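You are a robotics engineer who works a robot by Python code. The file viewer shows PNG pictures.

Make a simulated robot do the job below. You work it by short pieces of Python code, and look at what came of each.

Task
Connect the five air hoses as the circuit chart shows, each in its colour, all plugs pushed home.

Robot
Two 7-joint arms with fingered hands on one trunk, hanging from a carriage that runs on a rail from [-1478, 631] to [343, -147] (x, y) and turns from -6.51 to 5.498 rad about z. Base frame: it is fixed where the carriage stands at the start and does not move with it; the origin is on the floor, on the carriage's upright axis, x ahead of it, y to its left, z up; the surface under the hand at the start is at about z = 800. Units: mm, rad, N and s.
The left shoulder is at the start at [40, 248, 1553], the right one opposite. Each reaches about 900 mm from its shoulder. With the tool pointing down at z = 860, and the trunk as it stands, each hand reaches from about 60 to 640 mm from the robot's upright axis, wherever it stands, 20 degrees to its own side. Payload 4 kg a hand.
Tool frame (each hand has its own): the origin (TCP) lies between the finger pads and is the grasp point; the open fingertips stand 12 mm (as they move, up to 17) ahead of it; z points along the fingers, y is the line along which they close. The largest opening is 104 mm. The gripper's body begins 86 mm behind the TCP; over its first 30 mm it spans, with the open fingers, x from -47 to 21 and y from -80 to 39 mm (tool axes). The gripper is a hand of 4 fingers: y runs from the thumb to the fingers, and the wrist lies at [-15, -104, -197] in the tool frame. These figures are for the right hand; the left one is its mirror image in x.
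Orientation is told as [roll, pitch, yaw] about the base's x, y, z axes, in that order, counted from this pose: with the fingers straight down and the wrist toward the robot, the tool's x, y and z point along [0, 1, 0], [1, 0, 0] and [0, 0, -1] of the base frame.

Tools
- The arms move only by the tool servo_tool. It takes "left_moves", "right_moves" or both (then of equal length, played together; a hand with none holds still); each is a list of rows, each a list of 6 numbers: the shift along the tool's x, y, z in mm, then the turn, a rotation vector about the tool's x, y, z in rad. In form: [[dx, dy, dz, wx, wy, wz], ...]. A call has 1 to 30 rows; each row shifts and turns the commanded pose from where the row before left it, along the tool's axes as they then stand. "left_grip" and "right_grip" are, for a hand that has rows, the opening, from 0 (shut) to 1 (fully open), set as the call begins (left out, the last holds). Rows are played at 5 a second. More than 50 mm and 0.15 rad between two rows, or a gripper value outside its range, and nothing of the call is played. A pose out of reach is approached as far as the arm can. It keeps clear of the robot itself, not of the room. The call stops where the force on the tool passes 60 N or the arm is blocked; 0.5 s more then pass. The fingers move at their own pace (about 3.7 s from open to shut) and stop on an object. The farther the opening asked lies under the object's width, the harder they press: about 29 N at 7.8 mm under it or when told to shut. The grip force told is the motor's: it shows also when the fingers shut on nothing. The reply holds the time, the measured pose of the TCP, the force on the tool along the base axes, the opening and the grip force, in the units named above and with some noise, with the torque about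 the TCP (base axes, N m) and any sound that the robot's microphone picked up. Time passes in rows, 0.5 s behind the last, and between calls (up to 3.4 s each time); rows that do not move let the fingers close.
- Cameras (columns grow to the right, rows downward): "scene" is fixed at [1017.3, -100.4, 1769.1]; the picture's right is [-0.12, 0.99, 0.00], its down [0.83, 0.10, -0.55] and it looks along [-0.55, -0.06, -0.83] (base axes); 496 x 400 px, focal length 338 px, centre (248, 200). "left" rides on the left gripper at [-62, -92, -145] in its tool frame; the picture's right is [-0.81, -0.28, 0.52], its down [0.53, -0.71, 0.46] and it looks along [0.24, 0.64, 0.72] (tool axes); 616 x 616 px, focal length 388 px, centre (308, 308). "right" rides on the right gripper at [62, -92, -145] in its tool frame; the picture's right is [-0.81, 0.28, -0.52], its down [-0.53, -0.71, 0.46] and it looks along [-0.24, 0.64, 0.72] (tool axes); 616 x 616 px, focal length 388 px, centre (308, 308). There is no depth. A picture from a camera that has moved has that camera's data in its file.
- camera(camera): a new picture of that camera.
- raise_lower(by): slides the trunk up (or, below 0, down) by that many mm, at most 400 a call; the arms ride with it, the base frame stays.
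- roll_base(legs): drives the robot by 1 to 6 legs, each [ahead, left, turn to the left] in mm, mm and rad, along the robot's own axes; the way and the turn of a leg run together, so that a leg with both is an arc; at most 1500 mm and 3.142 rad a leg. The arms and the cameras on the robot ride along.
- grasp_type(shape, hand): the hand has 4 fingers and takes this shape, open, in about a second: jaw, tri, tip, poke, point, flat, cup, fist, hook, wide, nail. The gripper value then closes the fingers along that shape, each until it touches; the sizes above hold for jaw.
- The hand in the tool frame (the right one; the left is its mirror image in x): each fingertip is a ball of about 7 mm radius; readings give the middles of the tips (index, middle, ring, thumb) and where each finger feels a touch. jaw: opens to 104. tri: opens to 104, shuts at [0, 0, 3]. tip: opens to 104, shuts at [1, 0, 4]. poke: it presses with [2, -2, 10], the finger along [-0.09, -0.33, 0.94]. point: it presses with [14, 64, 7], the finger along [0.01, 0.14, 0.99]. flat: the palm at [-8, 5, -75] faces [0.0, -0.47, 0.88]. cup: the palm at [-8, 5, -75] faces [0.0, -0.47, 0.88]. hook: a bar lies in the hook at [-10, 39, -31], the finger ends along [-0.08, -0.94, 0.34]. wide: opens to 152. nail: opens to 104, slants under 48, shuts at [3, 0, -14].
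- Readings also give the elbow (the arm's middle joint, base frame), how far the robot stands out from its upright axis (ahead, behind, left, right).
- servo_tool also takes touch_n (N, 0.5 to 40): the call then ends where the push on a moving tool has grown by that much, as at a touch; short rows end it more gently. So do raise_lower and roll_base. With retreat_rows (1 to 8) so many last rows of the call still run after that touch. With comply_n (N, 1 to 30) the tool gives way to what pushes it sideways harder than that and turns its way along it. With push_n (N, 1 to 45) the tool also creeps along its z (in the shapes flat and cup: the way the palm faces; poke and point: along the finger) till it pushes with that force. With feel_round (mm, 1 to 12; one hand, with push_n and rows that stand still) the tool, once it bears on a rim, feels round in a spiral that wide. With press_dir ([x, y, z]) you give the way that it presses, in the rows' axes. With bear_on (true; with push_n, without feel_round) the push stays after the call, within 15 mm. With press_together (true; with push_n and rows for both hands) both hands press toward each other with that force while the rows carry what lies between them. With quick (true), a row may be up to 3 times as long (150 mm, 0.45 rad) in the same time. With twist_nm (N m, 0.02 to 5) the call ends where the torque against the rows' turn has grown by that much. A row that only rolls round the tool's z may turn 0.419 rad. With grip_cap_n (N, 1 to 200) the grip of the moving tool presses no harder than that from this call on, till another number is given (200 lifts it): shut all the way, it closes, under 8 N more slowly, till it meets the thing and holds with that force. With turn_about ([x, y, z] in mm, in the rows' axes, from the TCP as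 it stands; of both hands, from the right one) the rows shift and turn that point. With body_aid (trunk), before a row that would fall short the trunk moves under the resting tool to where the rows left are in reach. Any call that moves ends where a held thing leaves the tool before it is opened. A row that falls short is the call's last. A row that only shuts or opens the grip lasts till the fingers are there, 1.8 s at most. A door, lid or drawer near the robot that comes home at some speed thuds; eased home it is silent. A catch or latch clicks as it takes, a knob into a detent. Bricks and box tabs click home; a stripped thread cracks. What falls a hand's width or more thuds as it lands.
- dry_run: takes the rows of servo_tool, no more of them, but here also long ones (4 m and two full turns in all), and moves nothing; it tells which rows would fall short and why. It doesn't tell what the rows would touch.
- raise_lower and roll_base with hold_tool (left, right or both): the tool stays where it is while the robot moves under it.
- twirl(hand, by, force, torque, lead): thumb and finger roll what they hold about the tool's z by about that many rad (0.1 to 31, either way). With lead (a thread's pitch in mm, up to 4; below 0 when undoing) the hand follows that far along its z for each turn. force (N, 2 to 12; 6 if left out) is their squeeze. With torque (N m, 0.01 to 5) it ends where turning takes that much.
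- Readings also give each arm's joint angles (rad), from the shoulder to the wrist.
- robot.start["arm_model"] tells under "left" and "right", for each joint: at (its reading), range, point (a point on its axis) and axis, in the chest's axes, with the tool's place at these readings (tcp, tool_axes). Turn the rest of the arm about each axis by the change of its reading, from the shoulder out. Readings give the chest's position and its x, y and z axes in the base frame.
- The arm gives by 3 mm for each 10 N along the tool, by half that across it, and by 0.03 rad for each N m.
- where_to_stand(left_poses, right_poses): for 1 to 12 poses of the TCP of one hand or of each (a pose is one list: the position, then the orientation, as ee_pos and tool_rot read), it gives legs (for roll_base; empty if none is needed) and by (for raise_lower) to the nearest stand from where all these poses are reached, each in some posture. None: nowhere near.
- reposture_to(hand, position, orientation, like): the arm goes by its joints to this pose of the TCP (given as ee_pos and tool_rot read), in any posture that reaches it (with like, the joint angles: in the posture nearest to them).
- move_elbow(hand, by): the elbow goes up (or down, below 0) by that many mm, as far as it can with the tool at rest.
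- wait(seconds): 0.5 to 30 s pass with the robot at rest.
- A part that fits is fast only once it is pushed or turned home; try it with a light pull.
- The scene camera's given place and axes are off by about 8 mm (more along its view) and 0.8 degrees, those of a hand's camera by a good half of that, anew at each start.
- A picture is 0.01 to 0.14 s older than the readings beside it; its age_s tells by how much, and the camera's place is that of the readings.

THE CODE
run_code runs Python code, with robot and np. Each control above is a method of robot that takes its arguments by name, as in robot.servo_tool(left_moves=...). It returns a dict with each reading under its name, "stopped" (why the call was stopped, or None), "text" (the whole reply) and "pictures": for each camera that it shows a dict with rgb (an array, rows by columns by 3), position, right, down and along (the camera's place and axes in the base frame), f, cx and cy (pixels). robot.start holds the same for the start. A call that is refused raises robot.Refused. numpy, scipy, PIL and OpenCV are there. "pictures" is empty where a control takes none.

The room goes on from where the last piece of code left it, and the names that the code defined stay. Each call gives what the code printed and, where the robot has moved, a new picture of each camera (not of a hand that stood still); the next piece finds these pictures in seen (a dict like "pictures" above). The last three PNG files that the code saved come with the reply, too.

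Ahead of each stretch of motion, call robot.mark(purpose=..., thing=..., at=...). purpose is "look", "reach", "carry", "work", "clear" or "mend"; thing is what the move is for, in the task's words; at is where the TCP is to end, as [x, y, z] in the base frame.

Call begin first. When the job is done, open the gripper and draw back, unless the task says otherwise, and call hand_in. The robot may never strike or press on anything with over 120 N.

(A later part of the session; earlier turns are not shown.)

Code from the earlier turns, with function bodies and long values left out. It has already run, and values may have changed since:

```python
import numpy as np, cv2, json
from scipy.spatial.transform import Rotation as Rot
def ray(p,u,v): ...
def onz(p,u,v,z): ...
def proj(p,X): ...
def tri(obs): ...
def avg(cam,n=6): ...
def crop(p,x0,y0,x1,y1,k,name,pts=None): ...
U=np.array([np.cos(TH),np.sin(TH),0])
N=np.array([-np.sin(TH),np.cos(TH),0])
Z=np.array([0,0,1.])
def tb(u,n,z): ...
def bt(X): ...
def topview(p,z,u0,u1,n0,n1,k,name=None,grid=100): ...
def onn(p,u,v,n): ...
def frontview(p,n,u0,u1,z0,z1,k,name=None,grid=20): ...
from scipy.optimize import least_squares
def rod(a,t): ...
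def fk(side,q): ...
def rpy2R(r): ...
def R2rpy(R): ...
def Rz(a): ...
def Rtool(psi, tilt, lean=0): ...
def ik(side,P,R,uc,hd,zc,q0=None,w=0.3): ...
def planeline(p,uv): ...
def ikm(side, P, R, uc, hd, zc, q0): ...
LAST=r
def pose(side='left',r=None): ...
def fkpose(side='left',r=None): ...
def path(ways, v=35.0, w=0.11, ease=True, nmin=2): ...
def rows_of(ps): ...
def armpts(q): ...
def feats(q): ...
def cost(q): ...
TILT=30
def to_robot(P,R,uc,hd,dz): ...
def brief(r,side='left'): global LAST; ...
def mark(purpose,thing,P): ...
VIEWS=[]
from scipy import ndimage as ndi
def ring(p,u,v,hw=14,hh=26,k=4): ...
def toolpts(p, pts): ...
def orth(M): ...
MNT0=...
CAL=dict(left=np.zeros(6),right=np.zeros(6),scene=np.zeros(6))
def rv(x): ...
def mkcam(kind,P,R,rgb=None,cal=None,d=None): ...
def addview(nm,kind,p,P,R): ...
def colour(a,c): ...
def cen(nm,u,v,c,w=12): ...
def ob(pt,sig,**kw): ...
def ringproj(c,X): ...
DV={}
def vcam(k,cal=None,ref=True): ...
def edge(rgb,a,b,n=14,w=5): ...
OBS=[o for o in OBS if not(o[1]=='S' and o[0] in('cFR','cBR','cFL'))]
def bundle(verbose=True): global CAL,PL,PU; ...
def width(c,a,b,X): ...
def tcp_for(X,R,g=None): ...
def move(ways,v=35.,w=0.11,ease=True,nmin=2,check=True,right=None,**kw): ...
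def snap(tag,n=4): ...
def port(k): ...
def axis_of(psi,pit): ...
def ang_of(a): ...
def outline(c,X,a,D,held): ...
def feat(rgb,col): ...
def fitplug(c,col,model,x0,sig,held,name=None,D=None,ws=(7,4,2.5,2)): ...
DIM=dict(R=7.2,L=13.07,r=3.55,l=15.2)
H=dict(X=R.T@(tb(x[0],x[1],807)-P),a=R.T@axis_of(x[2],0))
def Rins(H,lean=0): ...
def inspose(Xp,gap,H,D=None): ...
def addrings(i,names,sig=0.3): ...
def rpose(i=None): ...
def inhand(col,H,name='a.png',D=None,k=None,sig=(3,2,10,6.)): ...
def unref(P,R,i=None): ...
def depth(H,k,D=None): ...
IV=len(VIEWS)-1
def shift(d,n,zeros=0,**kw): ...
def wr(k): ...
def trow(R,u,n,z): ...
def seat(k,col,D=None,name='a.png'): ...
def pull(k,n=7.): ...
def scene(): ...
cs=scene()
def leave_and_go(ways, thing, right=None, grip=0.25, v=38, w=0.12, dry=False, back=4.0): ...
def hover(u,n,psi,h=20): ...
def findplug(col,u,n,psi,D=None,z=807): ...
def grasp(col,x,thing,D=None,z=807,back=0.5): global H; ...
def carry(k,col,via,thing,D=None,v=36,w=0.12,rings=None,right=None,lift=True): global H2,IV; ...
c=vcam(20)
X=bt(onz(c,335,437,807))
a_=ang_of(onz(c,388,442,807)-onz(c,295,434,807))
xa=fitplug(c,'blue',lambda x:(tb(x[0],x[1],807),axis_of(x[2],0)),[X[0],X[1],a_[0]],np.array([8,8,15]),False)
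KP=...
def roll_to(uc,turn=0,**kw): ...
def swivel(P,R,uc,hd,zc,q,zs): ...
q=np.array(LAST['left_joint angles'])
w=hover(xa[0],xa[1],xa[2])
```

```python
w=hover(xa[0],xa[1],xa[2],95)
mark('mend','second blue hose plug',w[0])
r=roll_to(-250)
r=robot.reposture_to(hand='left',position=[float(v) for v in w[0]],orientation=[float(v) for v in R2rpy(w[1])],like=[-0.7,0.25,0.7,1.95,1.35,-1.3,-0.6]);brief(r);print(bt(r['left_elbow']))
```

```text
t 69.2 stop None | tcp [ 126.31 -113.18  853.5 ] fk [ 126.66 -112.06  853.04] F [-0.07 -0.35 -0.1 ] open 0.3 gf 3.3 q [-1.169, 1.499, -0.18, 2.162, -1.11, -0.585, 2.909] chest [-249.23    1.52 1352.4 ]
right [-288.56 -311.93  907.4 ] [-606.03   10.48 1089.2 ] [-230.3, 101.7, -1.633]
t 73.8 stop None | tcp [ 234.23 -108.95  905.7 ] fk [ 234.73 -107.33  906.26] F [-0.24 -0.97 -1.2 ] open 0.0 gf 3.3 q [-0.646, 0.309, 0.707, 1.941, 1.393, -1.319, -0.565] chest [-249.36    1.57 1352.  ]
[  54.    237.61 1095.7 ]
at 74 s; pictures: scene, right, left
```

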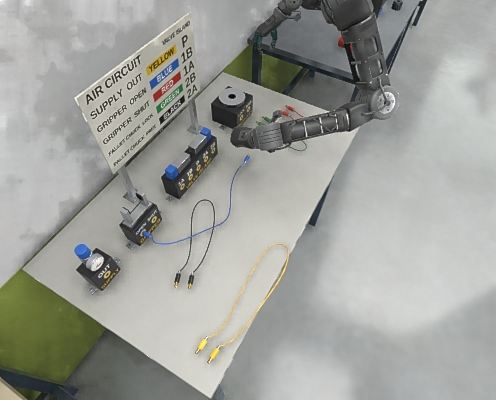

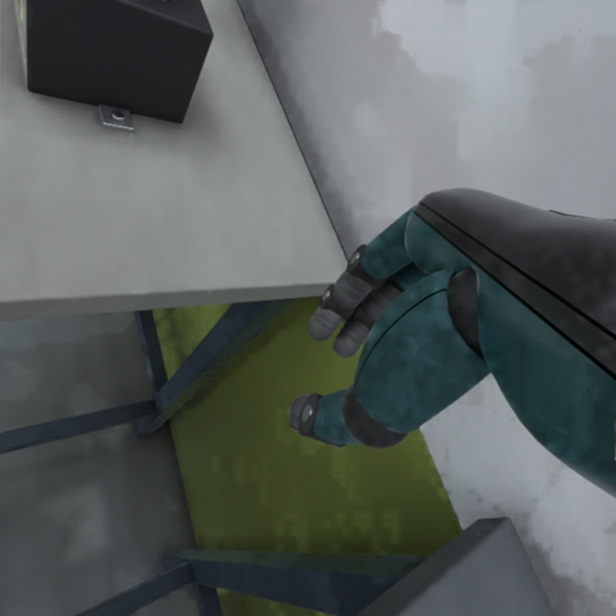

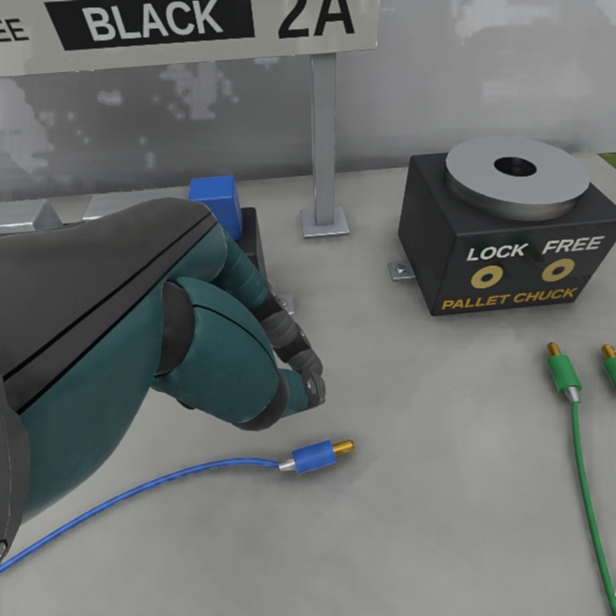

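```python
c=snap('high over blue a');i=len(VIEWS)-1
for k in('LOCK','FREE'):
    uv=ringproj(c,port(k));o=ring(c,*uv,hw=24,hh=18);print(k,o,o[0]-uv);OBS.append((k,i,o[0],0.3))
bundle(False)
xa=fitplug(vcam(i),'blue',lambda x:(tb(x[0],x[1],807),axis_of(x[2],0)),xa,np.array([8,8,15]),False)
X=bt(onz(vcam(i),564,373,807));xg=fitplug(vcam(i),'green',lambda x:(tb(x[0],x[1],807),axis_of(x[2],0),dict(DIM,R=x[3])),[X[0],X[1],-8,7.2],np.array([8,8,15,1]),False)
LEAN=2.5
def hover(u,n,psi,h=20):
    R=Rtool(psi,TILT,LEAN);return tcp_for(tb(u,n,807+h),R),R
def grasp(col,x,thing,D=None,z=807,back=0.5,cap=10,purpose='reach'):
    global H
    R=Rtool(x[2],TILT,LEAN);X=tb(x[0],x[1],805.)-axis_of(x[2],0)*back
    w=unref(tcp_for(X,R),R);mark(purpose,thing,w[0]+[0,0,3])
    r=move([w],v=5,touch_n=5)
    r=robot.servo_tool(left_moves=[[0]*6]*8,left_grip=0.0,grip_cap_n=cap);brief(r);print(r['left_fingertips'])
    c=snap('gripped '+col)
    y=fitplug(c,col,lambda x:(tb(x[0],x[1],z),axis_of(x[2],0)),x,np.array([5,5,9]),True,'a.png',D)
    P,R=pose();H=dict(X=R.T@(tb(y[0],y[1],z)-P),a=R.T@axis_of(y[2],0));print(H)
r=move([hover(*xa)],v=20,left_grip=0.23)
x=findplug('blue',*xa)
grasp('blue',x,'second blue hose plug',purpose='mend')
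```

```text
view 21 high over blue a
LOCK (array([487.1, 276.9]), array([ 9.86, 16.96]), np.float64(0.9997119006312511)) [-2.1  -1.03]
FREE (array([558.17, 270.18]), array([ 8.98, 17.54]), np.float64(0.9997820422944494)) [ 1.08 -1.13]
chi2 101.1 140 cal {'left': array([ 1.45, -2.34, -1.  ,  4.81,  8.07,  1.77]), 'right': array([  2.92,  -6.84,   0.09, -10.04,  -3.51,   0.68]), 'scene': array([ 2.85, -5.87, -3.99, 23.29, 15.6 , -4.31])} sd left [0.43 0.4  0.67 1.14 1.26 1.06]
plane [-219.94    0.64  843.97  799.57] [0.38 0.85 0.58 0.46]
{'OUT': 844.9, 'OPEN': 686.4, 'SHUT': 632.1, 'A1': 479.9, 'B1': 431.8, 'P': 383.8, 'A2': 335.6, 'B2': 287.5, 'LOCK': 82.1, 'FREE': 24.5}
res ('cBR', 0) [-2.31 -0.26]
res ('cBR', 1) [ 2.54 -1.03]
res ('LOCK', 'R4') [ 0.6  -2.17]
fit [ 233.28 -108.73  -79.32] med err 0.19 n 45 / 45
fit [  41.65 -148.46   -9.36    6.96] med err 0.16 n 41 / 45
t 75.6 stop None | tcp [ 234.58 -109.01  830.2 ] fk [ 235.6  -107.53  831.12] F [0.13 0.71 0.5 ] open 25.7 gf 0.0 q [-0.571, 0.316, 0.6, 1.728, 1.346, -1.253, -0.698] chest [-249.27    1.61 1352.  ]
    left joints allow a turn about the tool's z of [2.618, -2.443]
view 22 over blue
fit [ 233.49 -109.    -78.74] med err 0.02 n 32 / 32
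t 77.5 stop stopped in row 7 (left hand): the force on the tool changed by as much as was asked; the commanded pose now lies on the row's line, as far along as the tool got | tcp [ 237.97 -108.55  814.2 ] fk [ 237.97 -107.58  814.46] F [ 0.88 -0.28  1.9 ] open 24.6 gf 0.1 q [-0.546, 0.319, 0.583, 1.667, 1.344, -1.241, -0.733] chest [-249.28    1.39 1352.  ]
    left_touch [[4.5, 20.6, 12.0], None, None, None]
    left joints allow a turn about the tool's z of [2.443, -2.269]
    stopped in row 7 (left hand) the force on the tool changed by as much as was asked; the commanded pose now lies on the row's line, as far along as the tool got
t 80.2 stop None | tcp [ 237.77 -108.09  813.7 ] fk [ 237.5  -107.02  813.23] F [ 0.89 -0.05  0.3 ] open 9.9 gf 4.2 q [-0.546, 0.319, 0.581, 1.665, 1.342, -1.239, -0.731] chest [-249.36    1.57 1352.  ]
    left_mean force [-0.06, -0.08, 0.53]
    left_touch [[-0.4, 6.1, 4.2], None, None, [0.5, -8.1, 4.6]]
    right_mean force [0.09, 0.11, 0.11]
    left joints allow a turn about the tool's z of [2.443, -2.269]
[[-0.4, 10.4, 3.8], [8.2, -2.5, -55.5], [25.1, -5.9, -62.9], [-0.3, -14.5, 3.2]]
view 23 gripped blue
fit [ 233.26 -107.84  -81.12] med err 0.21 n 32 / 32
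{'X': array([-0.41, -0.71,  8.04]), 'a': array([-0.86, -0.01,  0.51])}
at 80 s; pictures: scene, left, a.png
```

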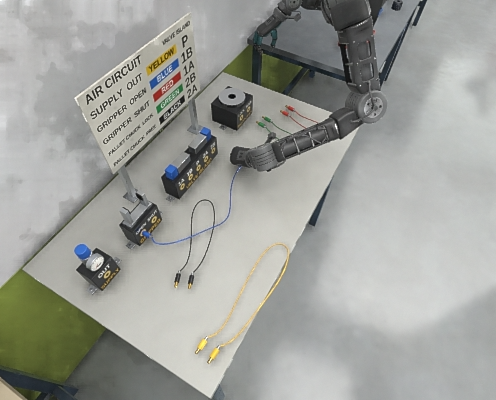

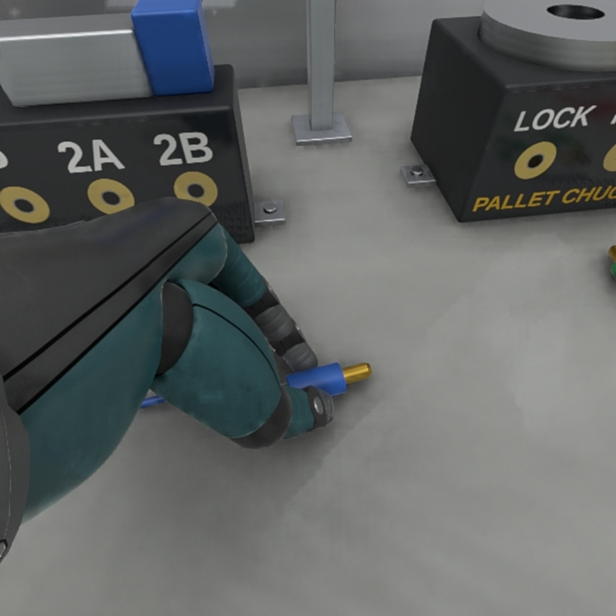

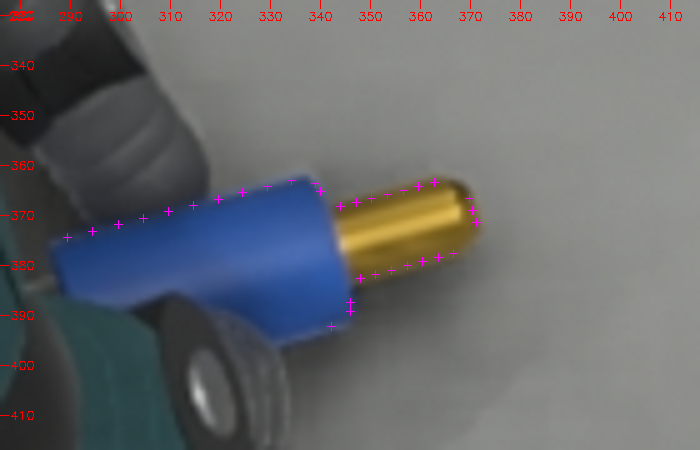

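```python
P,R=pose()
r=robot.servo_tool(left_moves=[trow(R,0,0,-1.2)]*3+[[0]*6]*3,left_grip=0.0,grip_cap_n=18);brief(r);print(r['left_fingertips'])
c=snap('gripped blue')
y=fitplug(c,'blue',lambda x:(tb(x[0],x[1],807),axis_of(x[2],0)),x,np.array([5,5,9]),True,'a.png')
P,R=pose();H=dict(X=R.T@(tb(y[0],y[1],807)-P),a=R.T@axis_of(y[2],0));print(H)
```

```text
t 81.8 stop None | tcp [ 237.78 -110.15  814.4 ] fk [ 237.49 -108.92  813.54] F [-1.68 -1.15  7.  ] open 6.6 gf 18.5 q [-0.543, 0.319, 0.579, 1.663, 1.344, -1.239, -0.731] chest [-249.06    1.37 1352.1 ]
    left_mean force [-0.76, 0.62, 6.24]
    left_touch [[0.4, 5.9, 5.5], None, None, [2.0, -8.8, 4.0]]
    right_mean force [-0.06, 0.06, 0.04]
    left joints allow a turn about the tool's z of [2.443, -2.618]
[[-1.5, 8.8, 4.4], [7.6, -1.9, -60.1], [25.1, -3.7, -65.4], [1.9, -13.5, 2.8]]
view 24 gripped blue
fit [ 234.64 -110.07  -82.92] med err 1.0 n 17 / 32
{'X': array([ 1.07, -0.31,  7.96]), 'a': array([-0.86, -0.04,  0.5 ])}
at 82 s; pictures: scene, left, a.png
```

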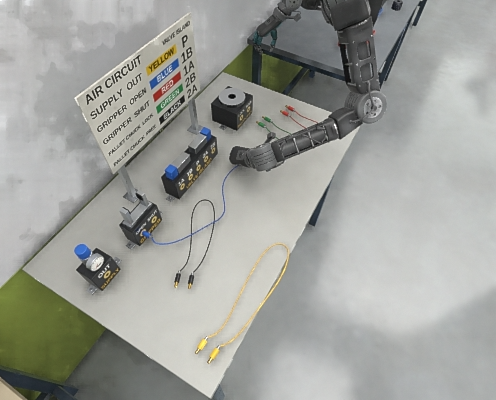

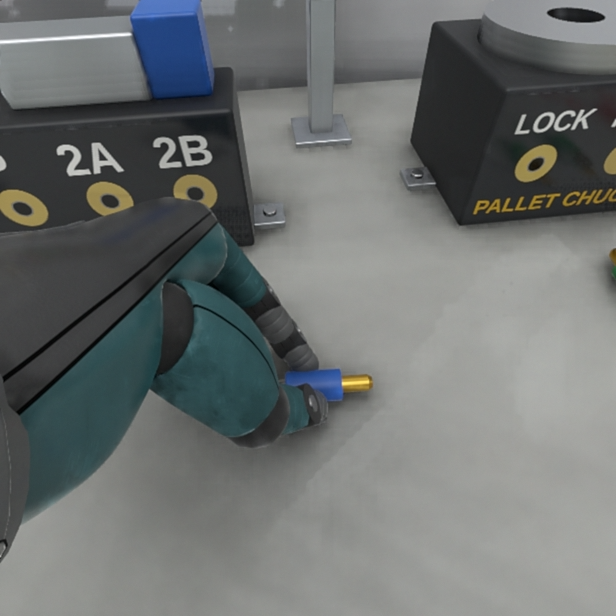

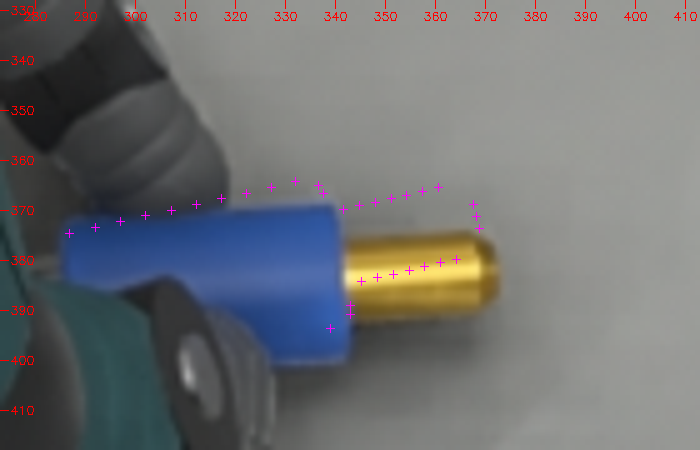

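```python
def fitplug(c,col,model,x0,sig,held,name=None,D=None,ws=(7,4,2.5,2),multi=None):
    F=feat(c['rgb'],col);x0=np.array(x0,float)
    def ol(x):
        m=model(x);return outline(c,m[0],m[1],m[2] if len(m)>2 else (D or DIM),held)
    best=None
    for dx in ([0] if multi is None else [0,-8,8,-16,16]):
        x=x0.copy()
        if multi is not None: x[multi]+=dx
        for w in ws:
            q,nn,kind=ol(x);ss=np.arange(-w,w+.01,0.2);tg=[];wt=[]
            for i in range(len(q)):
                pp=q[i]+ss[:,None]*nn[i]-0.5;pr=ndi.map_coordinates(F[kind[i]],[pp[:,1],pp[:,0]],order=1,mode='nearest')
                g=-ndi.gaussian_filter1d(pr,3,order=1,mode='nearest');j=np.argmax(g);tg.append(q[i]+ss[j]*nn[i]);wt.append(1. if(0<j<len(ss)-1 and g[j]>0.008) else 0.)
            tg=np.array(tg);wt=np.array(wt)
            o=least_squares(lambda y:np.r_[wt*np.sum((ol(y)[0]-tg)*nn,1)/0.4,(y-x0)/sig],x,loss='soft_l1',x_scale='jac');x=o.x
        q,nn,kind=ol(x);e=np.sum((q-tg)*nn,1)[wt>0];sc=(np.abs(e)<0.8).sum()
        if best is None or sc>best[0]: best=(sc,x,q,e)
        if sc>=0.85*len(q): break
    sc,x,q,e=best
    print('fit',x,'med err',np.median(np.abs(e)).round(2),'good',sc,'/',len(q))
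    global FITQ;FITQ=sc/len(q)
    if name:
        m=q.mean(0).astype(int);crop(c,max(0,m[0]-65),max(0,m[1]-40),min(616,m[0]+65),min(616,m[1]+40),4,name,q)
    return x
y=fitplug(c,'blue',lambda x:(tb(x[0],x[1],807),axis_of(x[2],0)),x,np.array([5,5,15]),True,multi=2)
P,R=pose();H=dict(X=R.T@(tb(y[0],y[1],807)-P),a=R.T@axis_of(y[2],0));print(H)
mark('carry','second blue hose plug to valve port 1B',inspose(port('B1'),9,H)[0])
r=robot.servo_tool(left_moves=[trow(R,0,0,d) for d in(3,4,6,6)]);brief(r);print(r['left_fingertips'])
c=snap('lifted');H2=inhand('blue',H);print(H2)
```

```text
fit [ 234.21 -109.22  -93.59] med err 0.19 good 30 / 32
{'X': array([ 0.84, -1.22,  8.14]), 'a': array([-0.84, -0.23,  0.5 ])}
t 83.1 stop None | tcp [ 236.63 -108.47  830.5 ] fk [ 237.74 -108.41  831.11] F [-0.07 -0.35 -0.3 ] open 6.0 gf 18.0 q [-0.565, 0.325, 0.597, 1.721, 1.344, -1.257, -0.689] chest [-249.23    1.52 1352.  ]
    left_touch [[-1.5, 6.6, 5.3], None, None, [0.5, -8.0, 5.1]]
    left joints allow a turn about the tool's z of [2.618, -2.443]
[[-2.5, 10.4, 3.6], [7.6, -1.9, -60.1], [25.1, -3.7, -65.4], [-0.9, -12.8, 2.4]]
view 25 lifted
fit [ 1.78  1.95  0.39 11.37] med err 0.18 good 30 / 32
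plug psi,pitch [-82.3   0.4] tip [ 203.26 -111.19  825.28]
{'X': array([-1.63, -1.71,  7.34]), 'a': array([-0.87, -0.03,  0.5 ])}
at 83 s; pictures: scene, left, a.png
```

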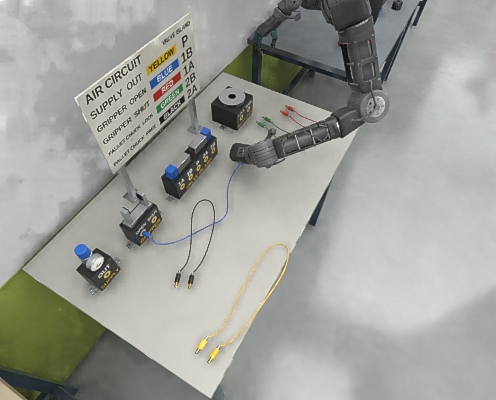

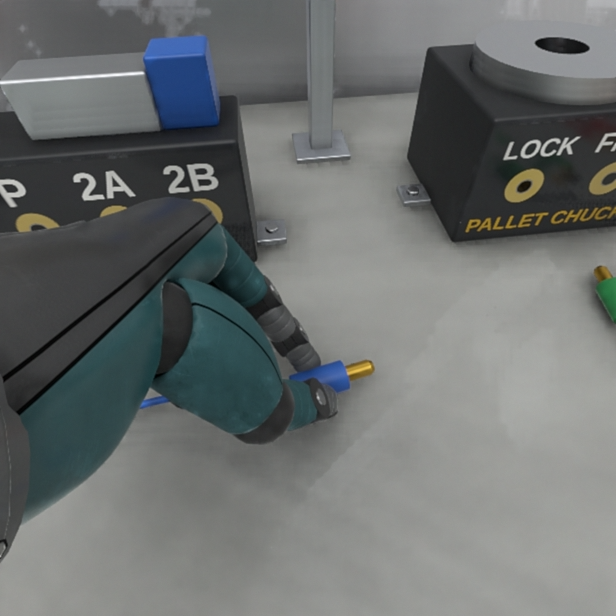

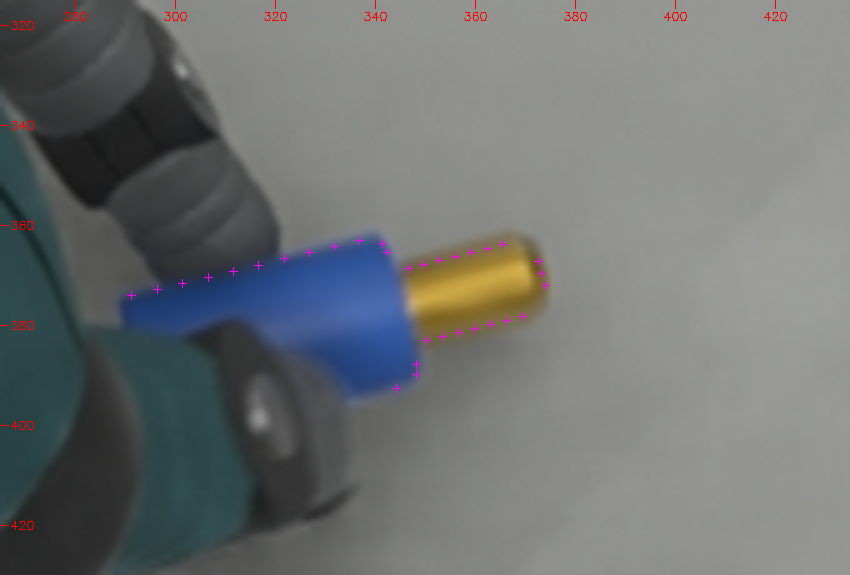

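```python
DW=np.array([0.5,0,0.866]);AX=np.array([-0.866,0,0.5])
def inhand(col,H,name='a.png',D=None,k=None):
    i=len(VIEWS)-1;c=vcam(i);P,R=rpose(i)
    tp=np.array(LAST['left_fingertips']);ym=(tp[0,1]+tp[3,1])/2;tc=LAST.get('left_touch')
    if tc and tc[0] and tc[3]: ym=(ym+(tc[0][1]+tc[3][1])/2)/2
    Xh=H['X'].copy();Xh[1]=ym+0.3;ps,pt=ang_of(R@AX)
    mod=lambda x:(P+R@(Xh+AX*x[0]+DW*x[1]+np.array([0,x[4],0])),axis_of(ps+x[3],pt+x[2]))
    x=fitplug(c,col,mod,[0,0,0.5,-1,0],np.array([3,1,3,6,0.6]),True,None,D,multi=3)
    X,a=mod(x);D=D or DIM;tip=X+a*(D['L']+D['l']);print('plug psi,pitch',np.round(ang_of(a),1),'tip',bt(tip))
    q=outline(c,X,a,D,True)[0]
    if k:
        th=np.linspace(0,2*np.pi,13)[:-1];q=np.vstack([q,proj(c,port(k)+12.5*(np.outer(np.cos(th),U)+np.outer(np.sin(th),Z))),proj(c,port(k)),proj(c,tip+N*((port(k)-tip)@N))]);print('port',bt(port(k)),'tip-port',bt(tip-port(k)))
    if name: crop(c,270,325,420,415,5,name,q)
    return dict(X=R.T@(X-P),a=R.T@a)
def carry(k,col,via,thing,D=None,v=36,w=0.11,rings=None,right=None,lift=True,dry=False):
    global H2,IV
    P,R=pose();Hn=dict(X=H['X'],a=np.array([-.872,-0.015,.489]))
    Pi,Ri=inspose(port(k),9,Hn,D);mark('carry',thing,Pi)
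    pre=[trow(R,0,0,d) for d in(3,5,8)] if lift else []
    P1=P+Z*(14 if lift else 0)
    ways=[(P1,R),(P1+Z*14,R)]+[(a,Ri if b is None else b) for a,b in via]+[(Pi+N*25+Z*3,Ri),(Pi,Ri)]
    a=dict(left_moves=pre+rows_of(path(ways,v,w)))
    if right is not None: a['right_moves']=rows_of(path([pose('right')]+right,nmin=len(a['left_moves'])))
    d=robot.dry_run(**a);print(len(a['left_moves']),'rows',d['text'].split('left fingertips')[0])
    if dry: return
    if 'every row is in reach' not in d['text']: raise RuntimeError('reach')
    r=robot.servo_tool(**a);brief(r);print(r['left_fingertips'])
    c=snap('pre '+k);IV=len(VIEWS)-1
    if r['stopped']: raise RuntimeError(r['stopped'])
    addrings(IV,rings or [k]);bundle(False);print(DV.get(IV))
    H2=inhand(col,H,k=k,D=D);print(H2)
carry('B1','blue',[(tb(330,-118,858),Rtool(-35,TILT))],'second blue hose plug to valve port 1B',rings=['A1','B1','P'],lift=False)
```

```text
17 rows every row is in reach

t 87.3 stop None | tcp [ 435.78 -180.09  851.2 ] fk [ 435.34 -179.25  851.64] F [ 0.1 -0.5 -0.8] open 6.3 gf 17.6 q [-0.328, 0.222, 0.583, 1.728, 0.204, -0.773, 0.967] chest [-249.36    1.57 1352.  ]
    left_touch [[-0.6, 6.1, 4.7], None, None, [0.8, -8.4, 4.0]]
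    left joints allow a turn about the tool's z of [5.934, -3.316]
[[-2.5, 10.4, 3.6], [7.6, -1.9, -60.1], [25.1, -3.7, -65.4], [0.0, -11.5, 1.8]]
view 26 pre B1
A1 [353.5 303. ] [-0.17  1.2 ] [ 5.71 21.13]
B1 [387.41 372.7 ] [-0.15  1.58] [ 7.38 25.18]
P [434.87 470.21] [-0.07  2.22] [ 9.64 33.05]
chi2 102.4 146 cal {'left': array([ 1.47, -2.26, -0.87,  4.87,  7.99,  1.78]), 'right': array([  3.06,  -6.81,   0.11, -10.13,  -3.54,   0.6 ]), 'scene': array([ 2.57, -5.72, -4.12, 23.22, 15.53, -4.27])} sd left [0.42 0.39 0.65 1.12 1.23 1.05]
plane [-219.83    0.6   843.98  799.57] [0.36 0.83 0.58 0.46]
{'OUT': 844.7, 'OPEN': 686.3, 'SHUT': 632.0, 'A1': 479.7, 'B1': 431.6, 'P': 383.6, 'A2': 335.4, 'B2': 287.4, 'LOCK': 82.2, 'FREE': 24.6}
res ('cBR', 0) [-2.28 -0.32]
res ('cBR', 1) [ 2.56 -1.01]
res ('LOCK', 'R4') [ 0.6  -2.18]
[ 0.31 -0.4   0.22 -0.05  0.06  0.19]
fit [ 1.24 -0.22  1.73 -7.51 -0.09] med err 0.19 good 31 / 32
plug psi,pitch [-6.5  1.1] tip [ 432.45 -212.93  844.65]
port [ 431.64 -219.81  843.98] tip-port [0.81 6.88 0.68]
{'X': array([-0.35, -0.64,  8.57]), 'a': array([-0.87, -0.13,  0.47])}
at 87 s; pictures: scene, left, a.png
```

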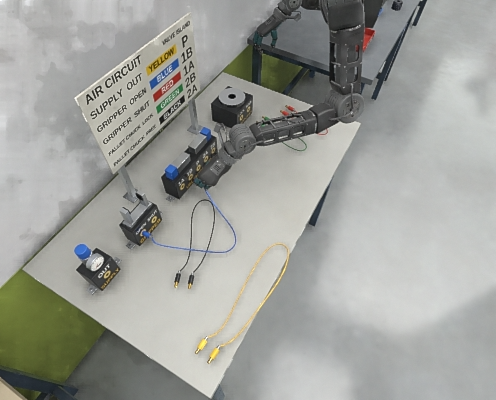

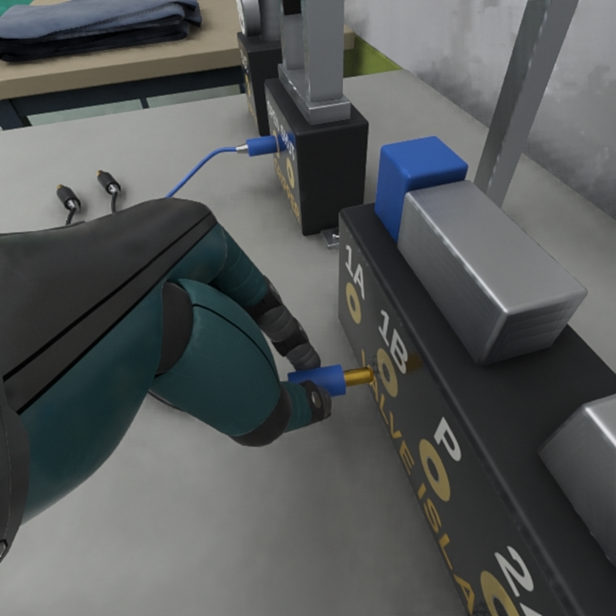

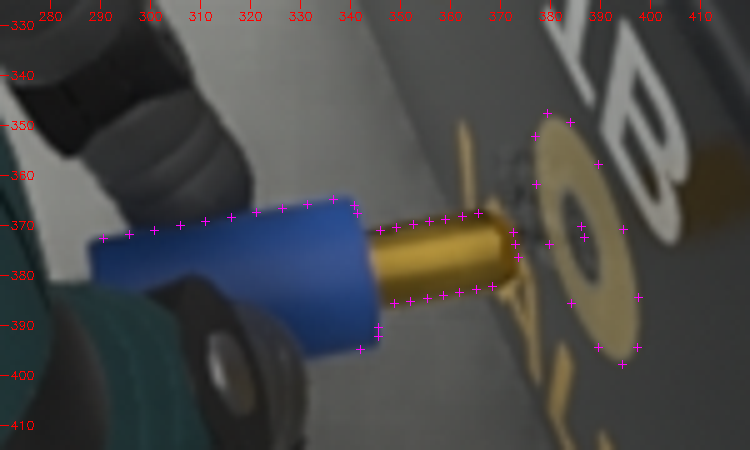

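```python
def along_ray(H,dd):
    v=H['X']-(MNT0['left'][0]+CAL['left'][:3]);return dict(X=H['X']+v/(v@DW)*dd,a=H['a'])
H2=along_ray(H2,-0.7)
def insert(k,thing,D=None,g0=3.5,dep=14.):
    w1=unref(*inspose(port(k),g0,H2,D));w2=unref(*inspose(port(k),-dep,H2,D))
    mark('work',thing,w2[0]+N*3.5)
    r=move([w1,w2],v=3,w=0.04,touch_n=6)
    d=depth(H2,k,D);print('depth',d)
    c=snap('in '+k);crop(c,280,330,410,410,5,'a.png');return d
d=insert('B1','second blue hose plug into valve port 1B')
```

```text
t 89.7 stop stopped in row 9 (left hand): the force on the tool changed by as much as was asked; the commanded pose now lies on the row's line, as far along as the tool got | tcp [ 428.18 -186.49  850.3 ] fk [ 428.23 -186.78  849.27] F [0.79 4.25 0.2 ] open 5.9 gf 17.6 q [-0.316, 0.216, 0.513, 1.756, -0.007, -0.846, 1.213] chest [-249.48    1.85 1350.5 ]
    left_touch [[-0.9, 5.3, 4.9], None, None, [-0.2, -8.4, 4.3]]
    left joints allow a turn about the tool's z of [5.934, -3.491]
    stopped in row 9 (left hand) the force on the tool changed by as much as was asked; the commanded pose now lies on the row's line, as far along as the tool got
depth [-3.28  0.49 -0.41]
view 27 in B1
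at 90 s; pictures: scene, left, a.png
```

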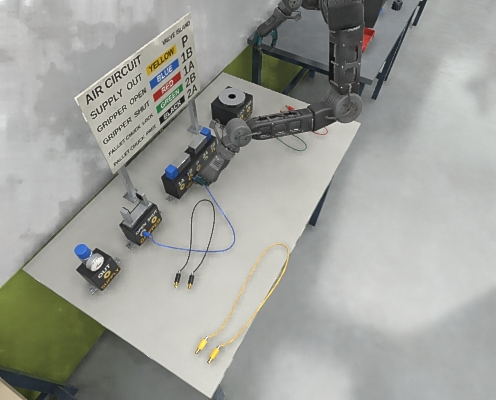

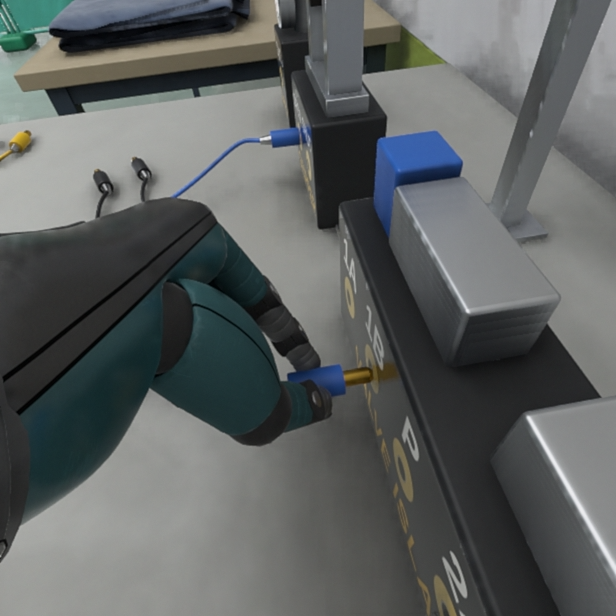

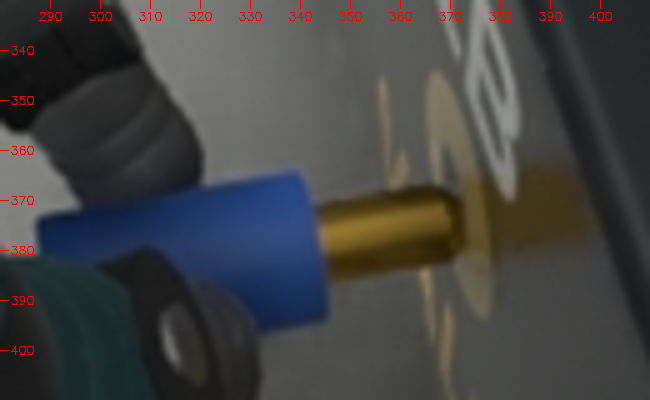

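```python
P,R=pose()
rows=[trow(R,0.3,2.5,0),trow(R,1.0,2.5,0),trow(R,1.2,0,0.2),trow(R,0.5,-1,0.1)]+[trow(R,0,-2.5,0)]*5
r=robot.servo_tool(left_moves=rows,touch_n=6);brief(r);print(depth(H2,'B1'))
c=snap('in B1');crop(c,280,330,410,410,5,'a.png')
```

```text
t 91.7 stop stopped in row 8 (left hand): the force on the tool changed by as much as was asked; the commanded pose now lies on the row's line, as far along as the tool got | tcp [ 431.97 -186.72  849.1 ] fk [ 431.4  -185.24  848.32] F [0.13 2.99 0.2 ] open 6.0 gf 18.0 q [-0.314, 0.22, 0.518, 1.747, 0.0, -0.841, 1.206] chest [-249.44    1.75 1350.5 ]
    left_touch [[-2.3, 5.7, 4.7], None, None, [-1.1, -8.6, 4.1]]
    left joints allow a turn about the tool's z of [5.934, -3.491]
    stopped in row 8 (left hand) the force on the tool changed by as much as was asked; the commanded pose now lies on the row's line, as far along as the tool got
[ 0.47  0.23 -1.47]
view 28 in B1
at 92 s; pictures: scene, a.png
```

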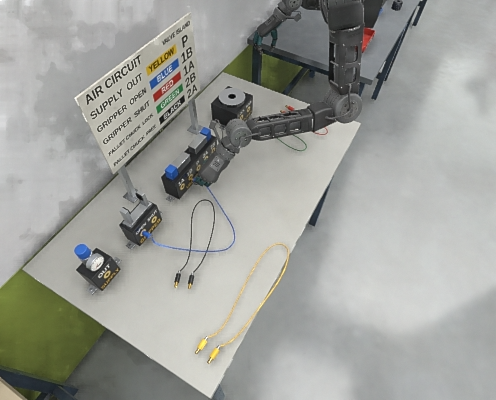

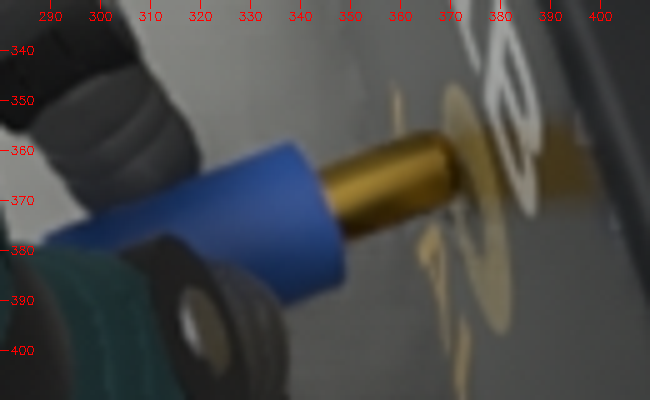

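```python
mark('mend','second blue hose plug into valve port 1B',pose()[0]+N*4)
r=shift(N*7.5,3);print(r['left_fingertips'])
def remeasure(k,col,rings,D=None):
    global H2,IV
    c=snap('pre '+k);IV=len(VIEWS)-1
    addrings(IV,rings);bundle(False);print(DV.get(IV))
    H2=inhand(col,H,k=k,D=D);print(H2)
H=along_ray(H,-0.8)
remeasure('B1','blue',['A1','P'])
```

```text
t 92.6 stop None | tcp [ 428.79 -180.79  849.2 ] fk [ 429.33 -179.56  848.81] F [-0.2 -0.3 -0.7] open 6.0 gf 18.2 q [-0.333, 0.216, 0.527, 1.761, 0.012, -0.836, 1.201] chest [-249.56    1.27 1350.5 ]
    left_touch [[-1.0, 6.0, 5.1], None, None, [-1.4, -8.2, 3.6]]
    left joints allow a turn about the tool's z of [5.934, -3.491]
[[-1.3, 9.6, 4.3], [7.6, -1.9, -60.1], [25.1, -3.7, -65.4], [-2.9, -11.9, 2.7]]
view 29 pre B1
A1 [361.56 296.34] [0.49 2.17] [ 4.38 21.32]
P [420.03 467.71] [1.11 3.55] [ 7.3 32.7]
chi2 106.6 150 cal {'left': array([ 1.51, -2.16, -0.77,  4.88,  8.15,  1.95]), 'right': array([  3.13,  -6.8 ,   0.14, -10.31,  -3.58,   0.59]), 'scene': array([ 2.27, -5.74, -4.35, 23.21, 15.56, -4.14])} sd left [0.42 0.39 0.65 1.11 1.21 1.04]
plane [-219.8     0.47  843.97  799.56] [0.35 0.82 0.58 0.46]
{'OUT': 844.4, 'OPEN': 686.1, 'SHUT': 631.9, 'A1': 479.4, 'B1': 431.4, 'P': 383.3, 'A2': 335.3, 'B2': 287.3, 'LOCK': 82.2, 'FREE': 24.6}
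res ('cBR', 0) [-2.32 -0.39]
res ('cBR', 1) [ 2.52 -1.  ]
res ('LOCK', 'R4') [ 0.59 -2.18]
[ 0.91 -0.32  0.4  -0.14 -0.07 -0.11]
fit [2.3  0.06 1.95 2.92 0.33] med err 0.2 good 32 / 32
plug psi,pitch [10.6  0.1] tip [ 435.22 -213.84  842.74]
port [ 431.38 -219.79  843.97] tip-port [ 3.84  5.95 -1.23]
{'X': array([-1.42, -0.49,  8.59]), 'a': array([-0.88,  0.05,  0.47])}
at 93 s; pictures: scene, left, a.png
```

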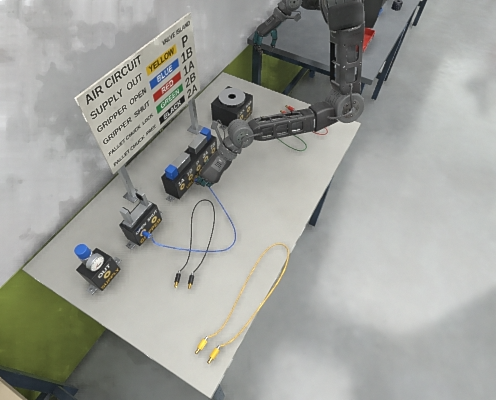

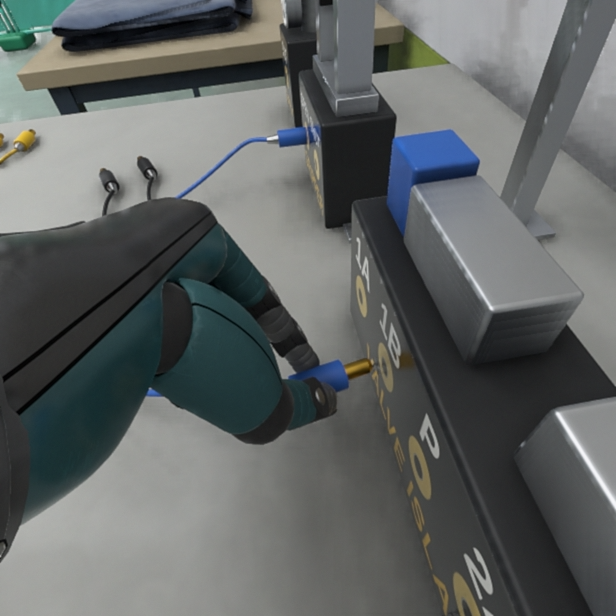

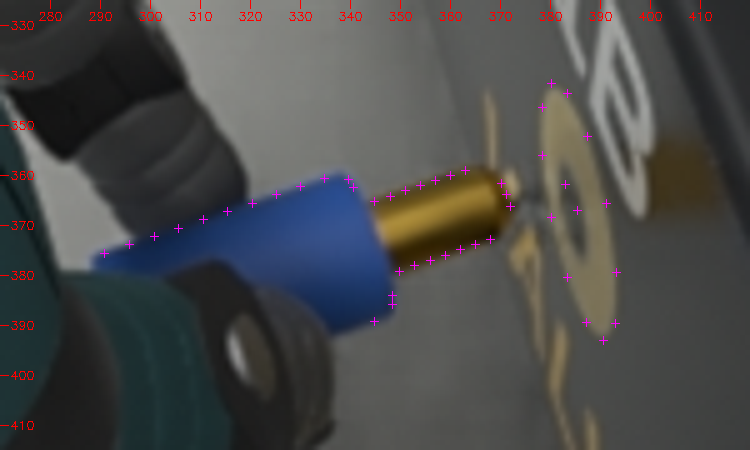

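```python
def align(k,col,rings,D=None):
    w1=unref(*inspose(port(k),4.5,H2,D));w2=unref(*inspose(port(k),1.8,H2,D))
    r=move([w1,w2],v=4,w=0.06);print(r['left_fingertips'])
    remeasure(k,col,rings,D)
H2=along_ray(H2,-0.5)
align('B1','blue',['A1','P'])
```

```text
t 94.2 stop None | tcp [ 432.91 -184.58  851.3 ] fk [ 433.42 -184.59  851.78] F [-0.98  0.01 -0.1 ] open 5.9 gf 18.1 q [-0.401, 0.363, 0.494, 1.721, 0.267, -0.749, 1.052] chest [-248.98    0.43 1351.  ]
    left_touch [[-0.3, 7.0, 4.9], None, None, [1.4, -6.0, 4.2]]
    left joints allow a turn about the tool's z of [5.934, -3.316]
[[-1.3, 9.6, 4.3], [7.6, -1.9, -60.1], [25.1, -3.7, -65.4], [0.4, -12.9, 2.5]]
view 30 pre B1
A1 [337.48 298.14] [-0.48 -0.12] [ 5.6 21. ]
P [426.72 456.3 ] [-0.4  -0.28] [ 9.22 31.99]
chi2 106.9 154 cal {'left': array([ 1.51, -2.17, -0.76,  4.92,  8.13,  1.98]), 'right': array([  3.12,  -6.8 ,   0.15, -10.27,  -3.6 ,   0.58]), 'scene': array([ 2.31, -5.73, -4.38, 23.24, 15.56, -4.17])} sd left [0.42 0.38 0.64 1.11 1.19 1.03]
plane [-219.79    0.53  843.96  799.56] [0.34 0.82 0.58 0.46]
{'OUT': 844.4, 'OPEN': 686.1, 'SHUT': 631.9, 'A1': 479.4, 'B1': 431.4, 'P': 383.3, 'A2': 335.3, 'B2': 287.3, 'LOCK': 82.2, 'FREE': 24.6}
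res ('cBR', 0) [-2.31 -0.39]
res ('cBR', 1) [ 2.54 -1.  ]
res ('LOCK', 'R4') [ 0.6  -2.18]
[-0.15 -0.09 -0.05 -0.03 -0.08 -0.37]
fit [ 0.46  0.96  0.4  -4.65 -0.45] med err 0.03 good 32 / 32
plug psi,pitch [-7.7 -1.4] tip [ 428.08 -216.12  842.82]
port [ 431.4  -219.78  843.96] tip-port [-3.32  3.65 -1.14]
{'X': array([ 0.62, -0.72,  8.44]), 'a': array([-0.87, -0.08,  0.49])}
at 94 s; pictures: scene, left, a.png
```

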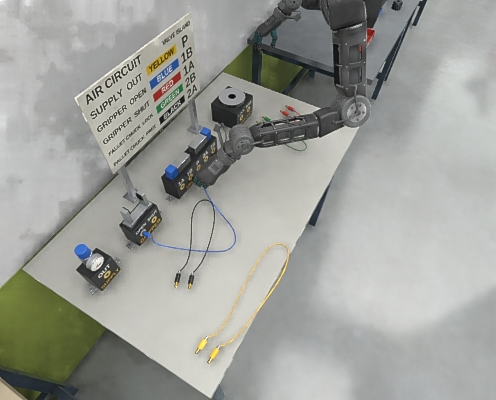

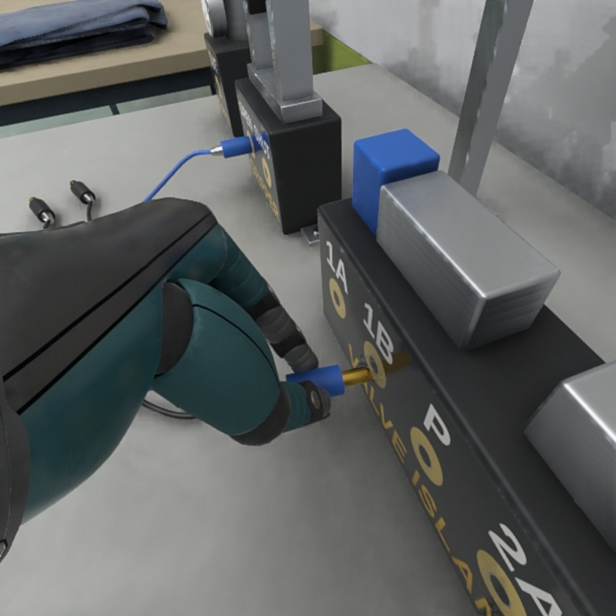

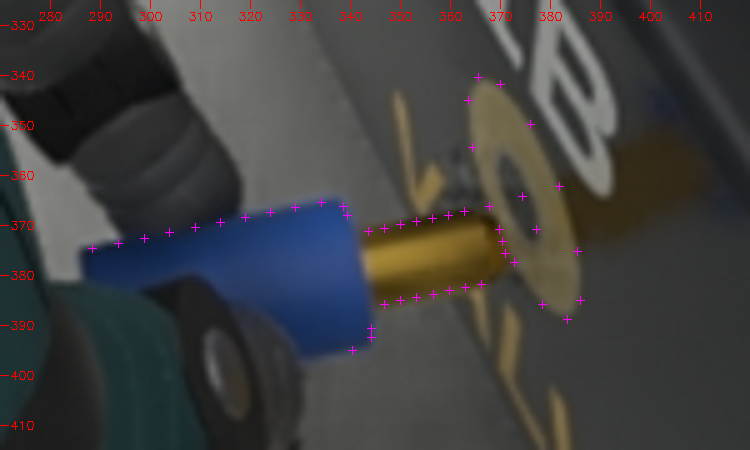

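```python
for j in range(5):
    r=robot.wait(seconds=0.5);LAST=r;print(r['t'],r['left_fingertips'][0],r['left_fingertips'][3],r['left_grasp_force'],r['left_opening'],bt(r['left_ee_pos']))
    c=snap('w',2);inhand('blue',H,name=None)
```

```text
94.8 [-1.3, 9.6, 4.3] [1.7, -12.0, 1.4] 18.5 6.0 [ 432.74 -184.44  851.1 ]
view 31 w
fit [ 0.02  0.93 -0.42 -6.74 -0.42] med err 0.05 good 31 / 32
plug psi,pitch [-9.8 -2.2] tip [ 426.84 -215.23  842.3 ]
95.3 [-1.3, 9.6, 4.3] [1.0, -12.2, 2.6] 18.0 6.3 [ 432.74 -184.44  851.2 ]
view 32 w
fit [ 0.4   0.79  0.39 -5.83 -0.28] med err 0.09 good 32 / 32
plug psi,pitch [-8.8 -1.4] tip [ 427.26 -215.7   842.94]
95.8 [-1.3, 9.6, 4.3] [1.0, -12.2, 2.6] 18.1 6.3 [ 432.74 -184.44  851.1 ]
view 33 w
fit [ 0.33  0.56  0.11 -5.65 -0.13] med err 0.11 good 32 / 32
plug psi,pitch [-8.6 -1.7] tip [ 427.22 -215.64  842.93]
96.3 [-1.3, 9.6, 4.3] [1.0, -12.2, 2.6] 18.4 6.3 [ 432.74 -184.44  851.1 ]
view 34 w
fit [ 0.33  0.54  0.25 -5.65 -0.22] med err 0.18 good 31 / 32
plug psi,pitch [-8.6 -1.6] tip [ 427.19 -215.64  843.02]
96.8 [-1.3, 9.6, 4.3] [1.0, -12.2, 2.6] 17.7 6.3 [ 432.74 -184.44  851.1 ]
view 35 w
fit [ 0.28  0.45  0.2  -5.58 -0.1 ] med err 0.17 good 32 / 32
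plug psi,pitch [-8.5 -1.6] tip [ 427.17 -215.6   843.09]
at 97 s; pictures: scene
```

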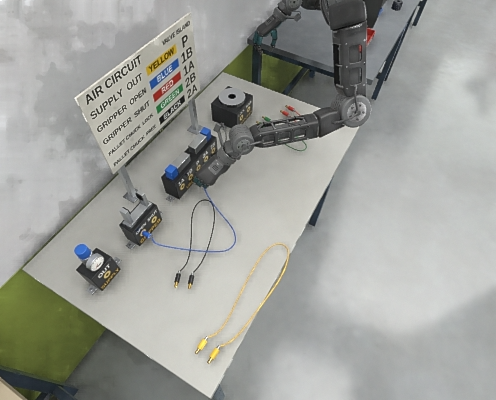

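```python
remeasure('B1','blue',['A1','P'])
H2=along_ray(H2,-0.4)
def Rins(H,lean=0,frac=0.7):
    R=Rtool(0,TILT,lean);a=R@H['a'];ax=np.cross(a,-N)
    return rv(frac*ax/max(1e-9,np.linalg.norm(ax))*np.arccos(np.clip(-a@N/np.linalg.norm(a),-1,1)))@R
def inspose(Xp,gap,H,D=None,R=None):
    D=D or DIM;R=Rins(H) if R is None else R
    return Xp+N*gap-R@(H['X']+H['a']*(D['L']+D['l'])),R
align('B1','blue',['A1','P'])
```

```text
view 36 pre B1
A1 [337.7  297.71] [-0.53 -0.05] [ 5.62 20.95]
P [426.92 455.74] [-0.19 -0.36] [ 9.26 32.05]
chi2 108.0 158 cal {'left': array([ 1.52, -2.18, -0.76,  4.98,  8.15,  2.07]), 'right': array([  3.09,  -6.8 ,   0.16, -10.23,  -3.63,   0.57]), 'scene': array([ 2.35, -5.75, -4.46, 23.3 , 15.59, -4.19])} sd left [0.42 0.38 0.64 1.1  1.19 1.02]
plane [-219.79    0.58  843.95  799.57] [0.34 0.81 0.58 0.46]
{'OUT': 844.4, 'OPEN': 686.1, 'SHUT': 631.9, 'A1': 479.5, 'B1': 431.4, 'P': 383.4, 'A2': 335.3, 'B2': 287.3, 'LOCK': 82.2, 'FREE': 24.6}
res ('cBR', 0) [-2.32 -0.39]
res ('cBR', 1) [ 2.55 -1.01]
res ('LOCK', 'R4') [ 0.6  -2.18]
[-0.13 -0.06 -0.04 -0.08 -0.21 -0.75]
fit [ 0.29  0.39  0.27 -5.7  -0.11] med err 0.16 good 32 / 32
plug psi,pitch [-8.7 -1.5] tip [ 426.98 -215.7   843.13]
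port [ 431.41 -219.77  843.95] tip-port [-4.43  4.07 -0.82]
{'X': array([ 0.49, -1.21,  7.87]), 'a': array([-0.86, -0.1 ,  0.49])}
t 98.3 stop None | tcp [ 432.25 -185.84  849.9 ] fk [ 433.57 -186.81  850.5 ] F [ 0.68 -0.58 -0.8 ] open 6.2 gf 17.7 q [-0.347, 0.26, 0.522, 1.735, 0.115, -0.778, 1.143] chest [-249.02    0.52 1351.  ]
    left_touch [[-0.5, 6.2, 4.4], None, None, [-1.0, -8.2, 4.7]]
    left joints allow a turn about the tool's z of [5.934, -3.491]
[[-1.3, 9.6, 4.3], [7.6, -1.9, -60.1], [25.1, -3.7, -65.4], [-2.3, -11.4, 2.6]]
view 37 pre B1
A1 [345.85 301.34] [-1.1   0.95] [ 4.87 21.38]
P [413.6  471.98] [-1.03  2.12] [ 8.05 32.85]
chi2 110.7 162 cal {'left': array([ 1.51, -2.16, -0.67,  5.04,  8.06,  2.09]), 'right': array([  3.15,  -6.78,   0.19, -10.22,  -3.67,   0.52]), 'scene': array([ 2.22, -5.65, -4.58, 23.29, 15.55, -4.2 ])} sd left [0.41 0.38 0.64 1.1  1.18 1.01]
plane [-219.71    0.63  843.95  799.57] [0.33 0.81 0.58 0.46]
{'OUT': 844.2, 'OPEN': 686.0, 'SHUT': 631.9, 'A1': 479.4, 'B1': 431.3, 'P': 383.3, 'A2': 335.2, 'B2': 287.3, 'LOCK': 82.2, 'FREE': 24.7}
res ('cBR', 0) [-2.29 -0.42]
res ('cBR', 1) [ 2.58 -1.01]
res ('LOCK', 'R4') [ 0.6  -2.18]
[ 0.24 -0.81  0.01  0.03  0.13 -0.18]
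fit [ 1.64  0.59  1.6   0.23 -0.16] med err 0.04 good 32 / 32
plug psi,pitch [4.1 1.3] tip [ 434.33 -219.54  843.26]
port [ 431.32 -219.69  843.95] tip-port [ 3.01  0.15 -0.7 ]
{'X': array([-0.58, -0.81,  8.72]), 'a': array([-0.88,  0.  ,  0.48])}
at 98 s; pictures: scene, left, a.png
```

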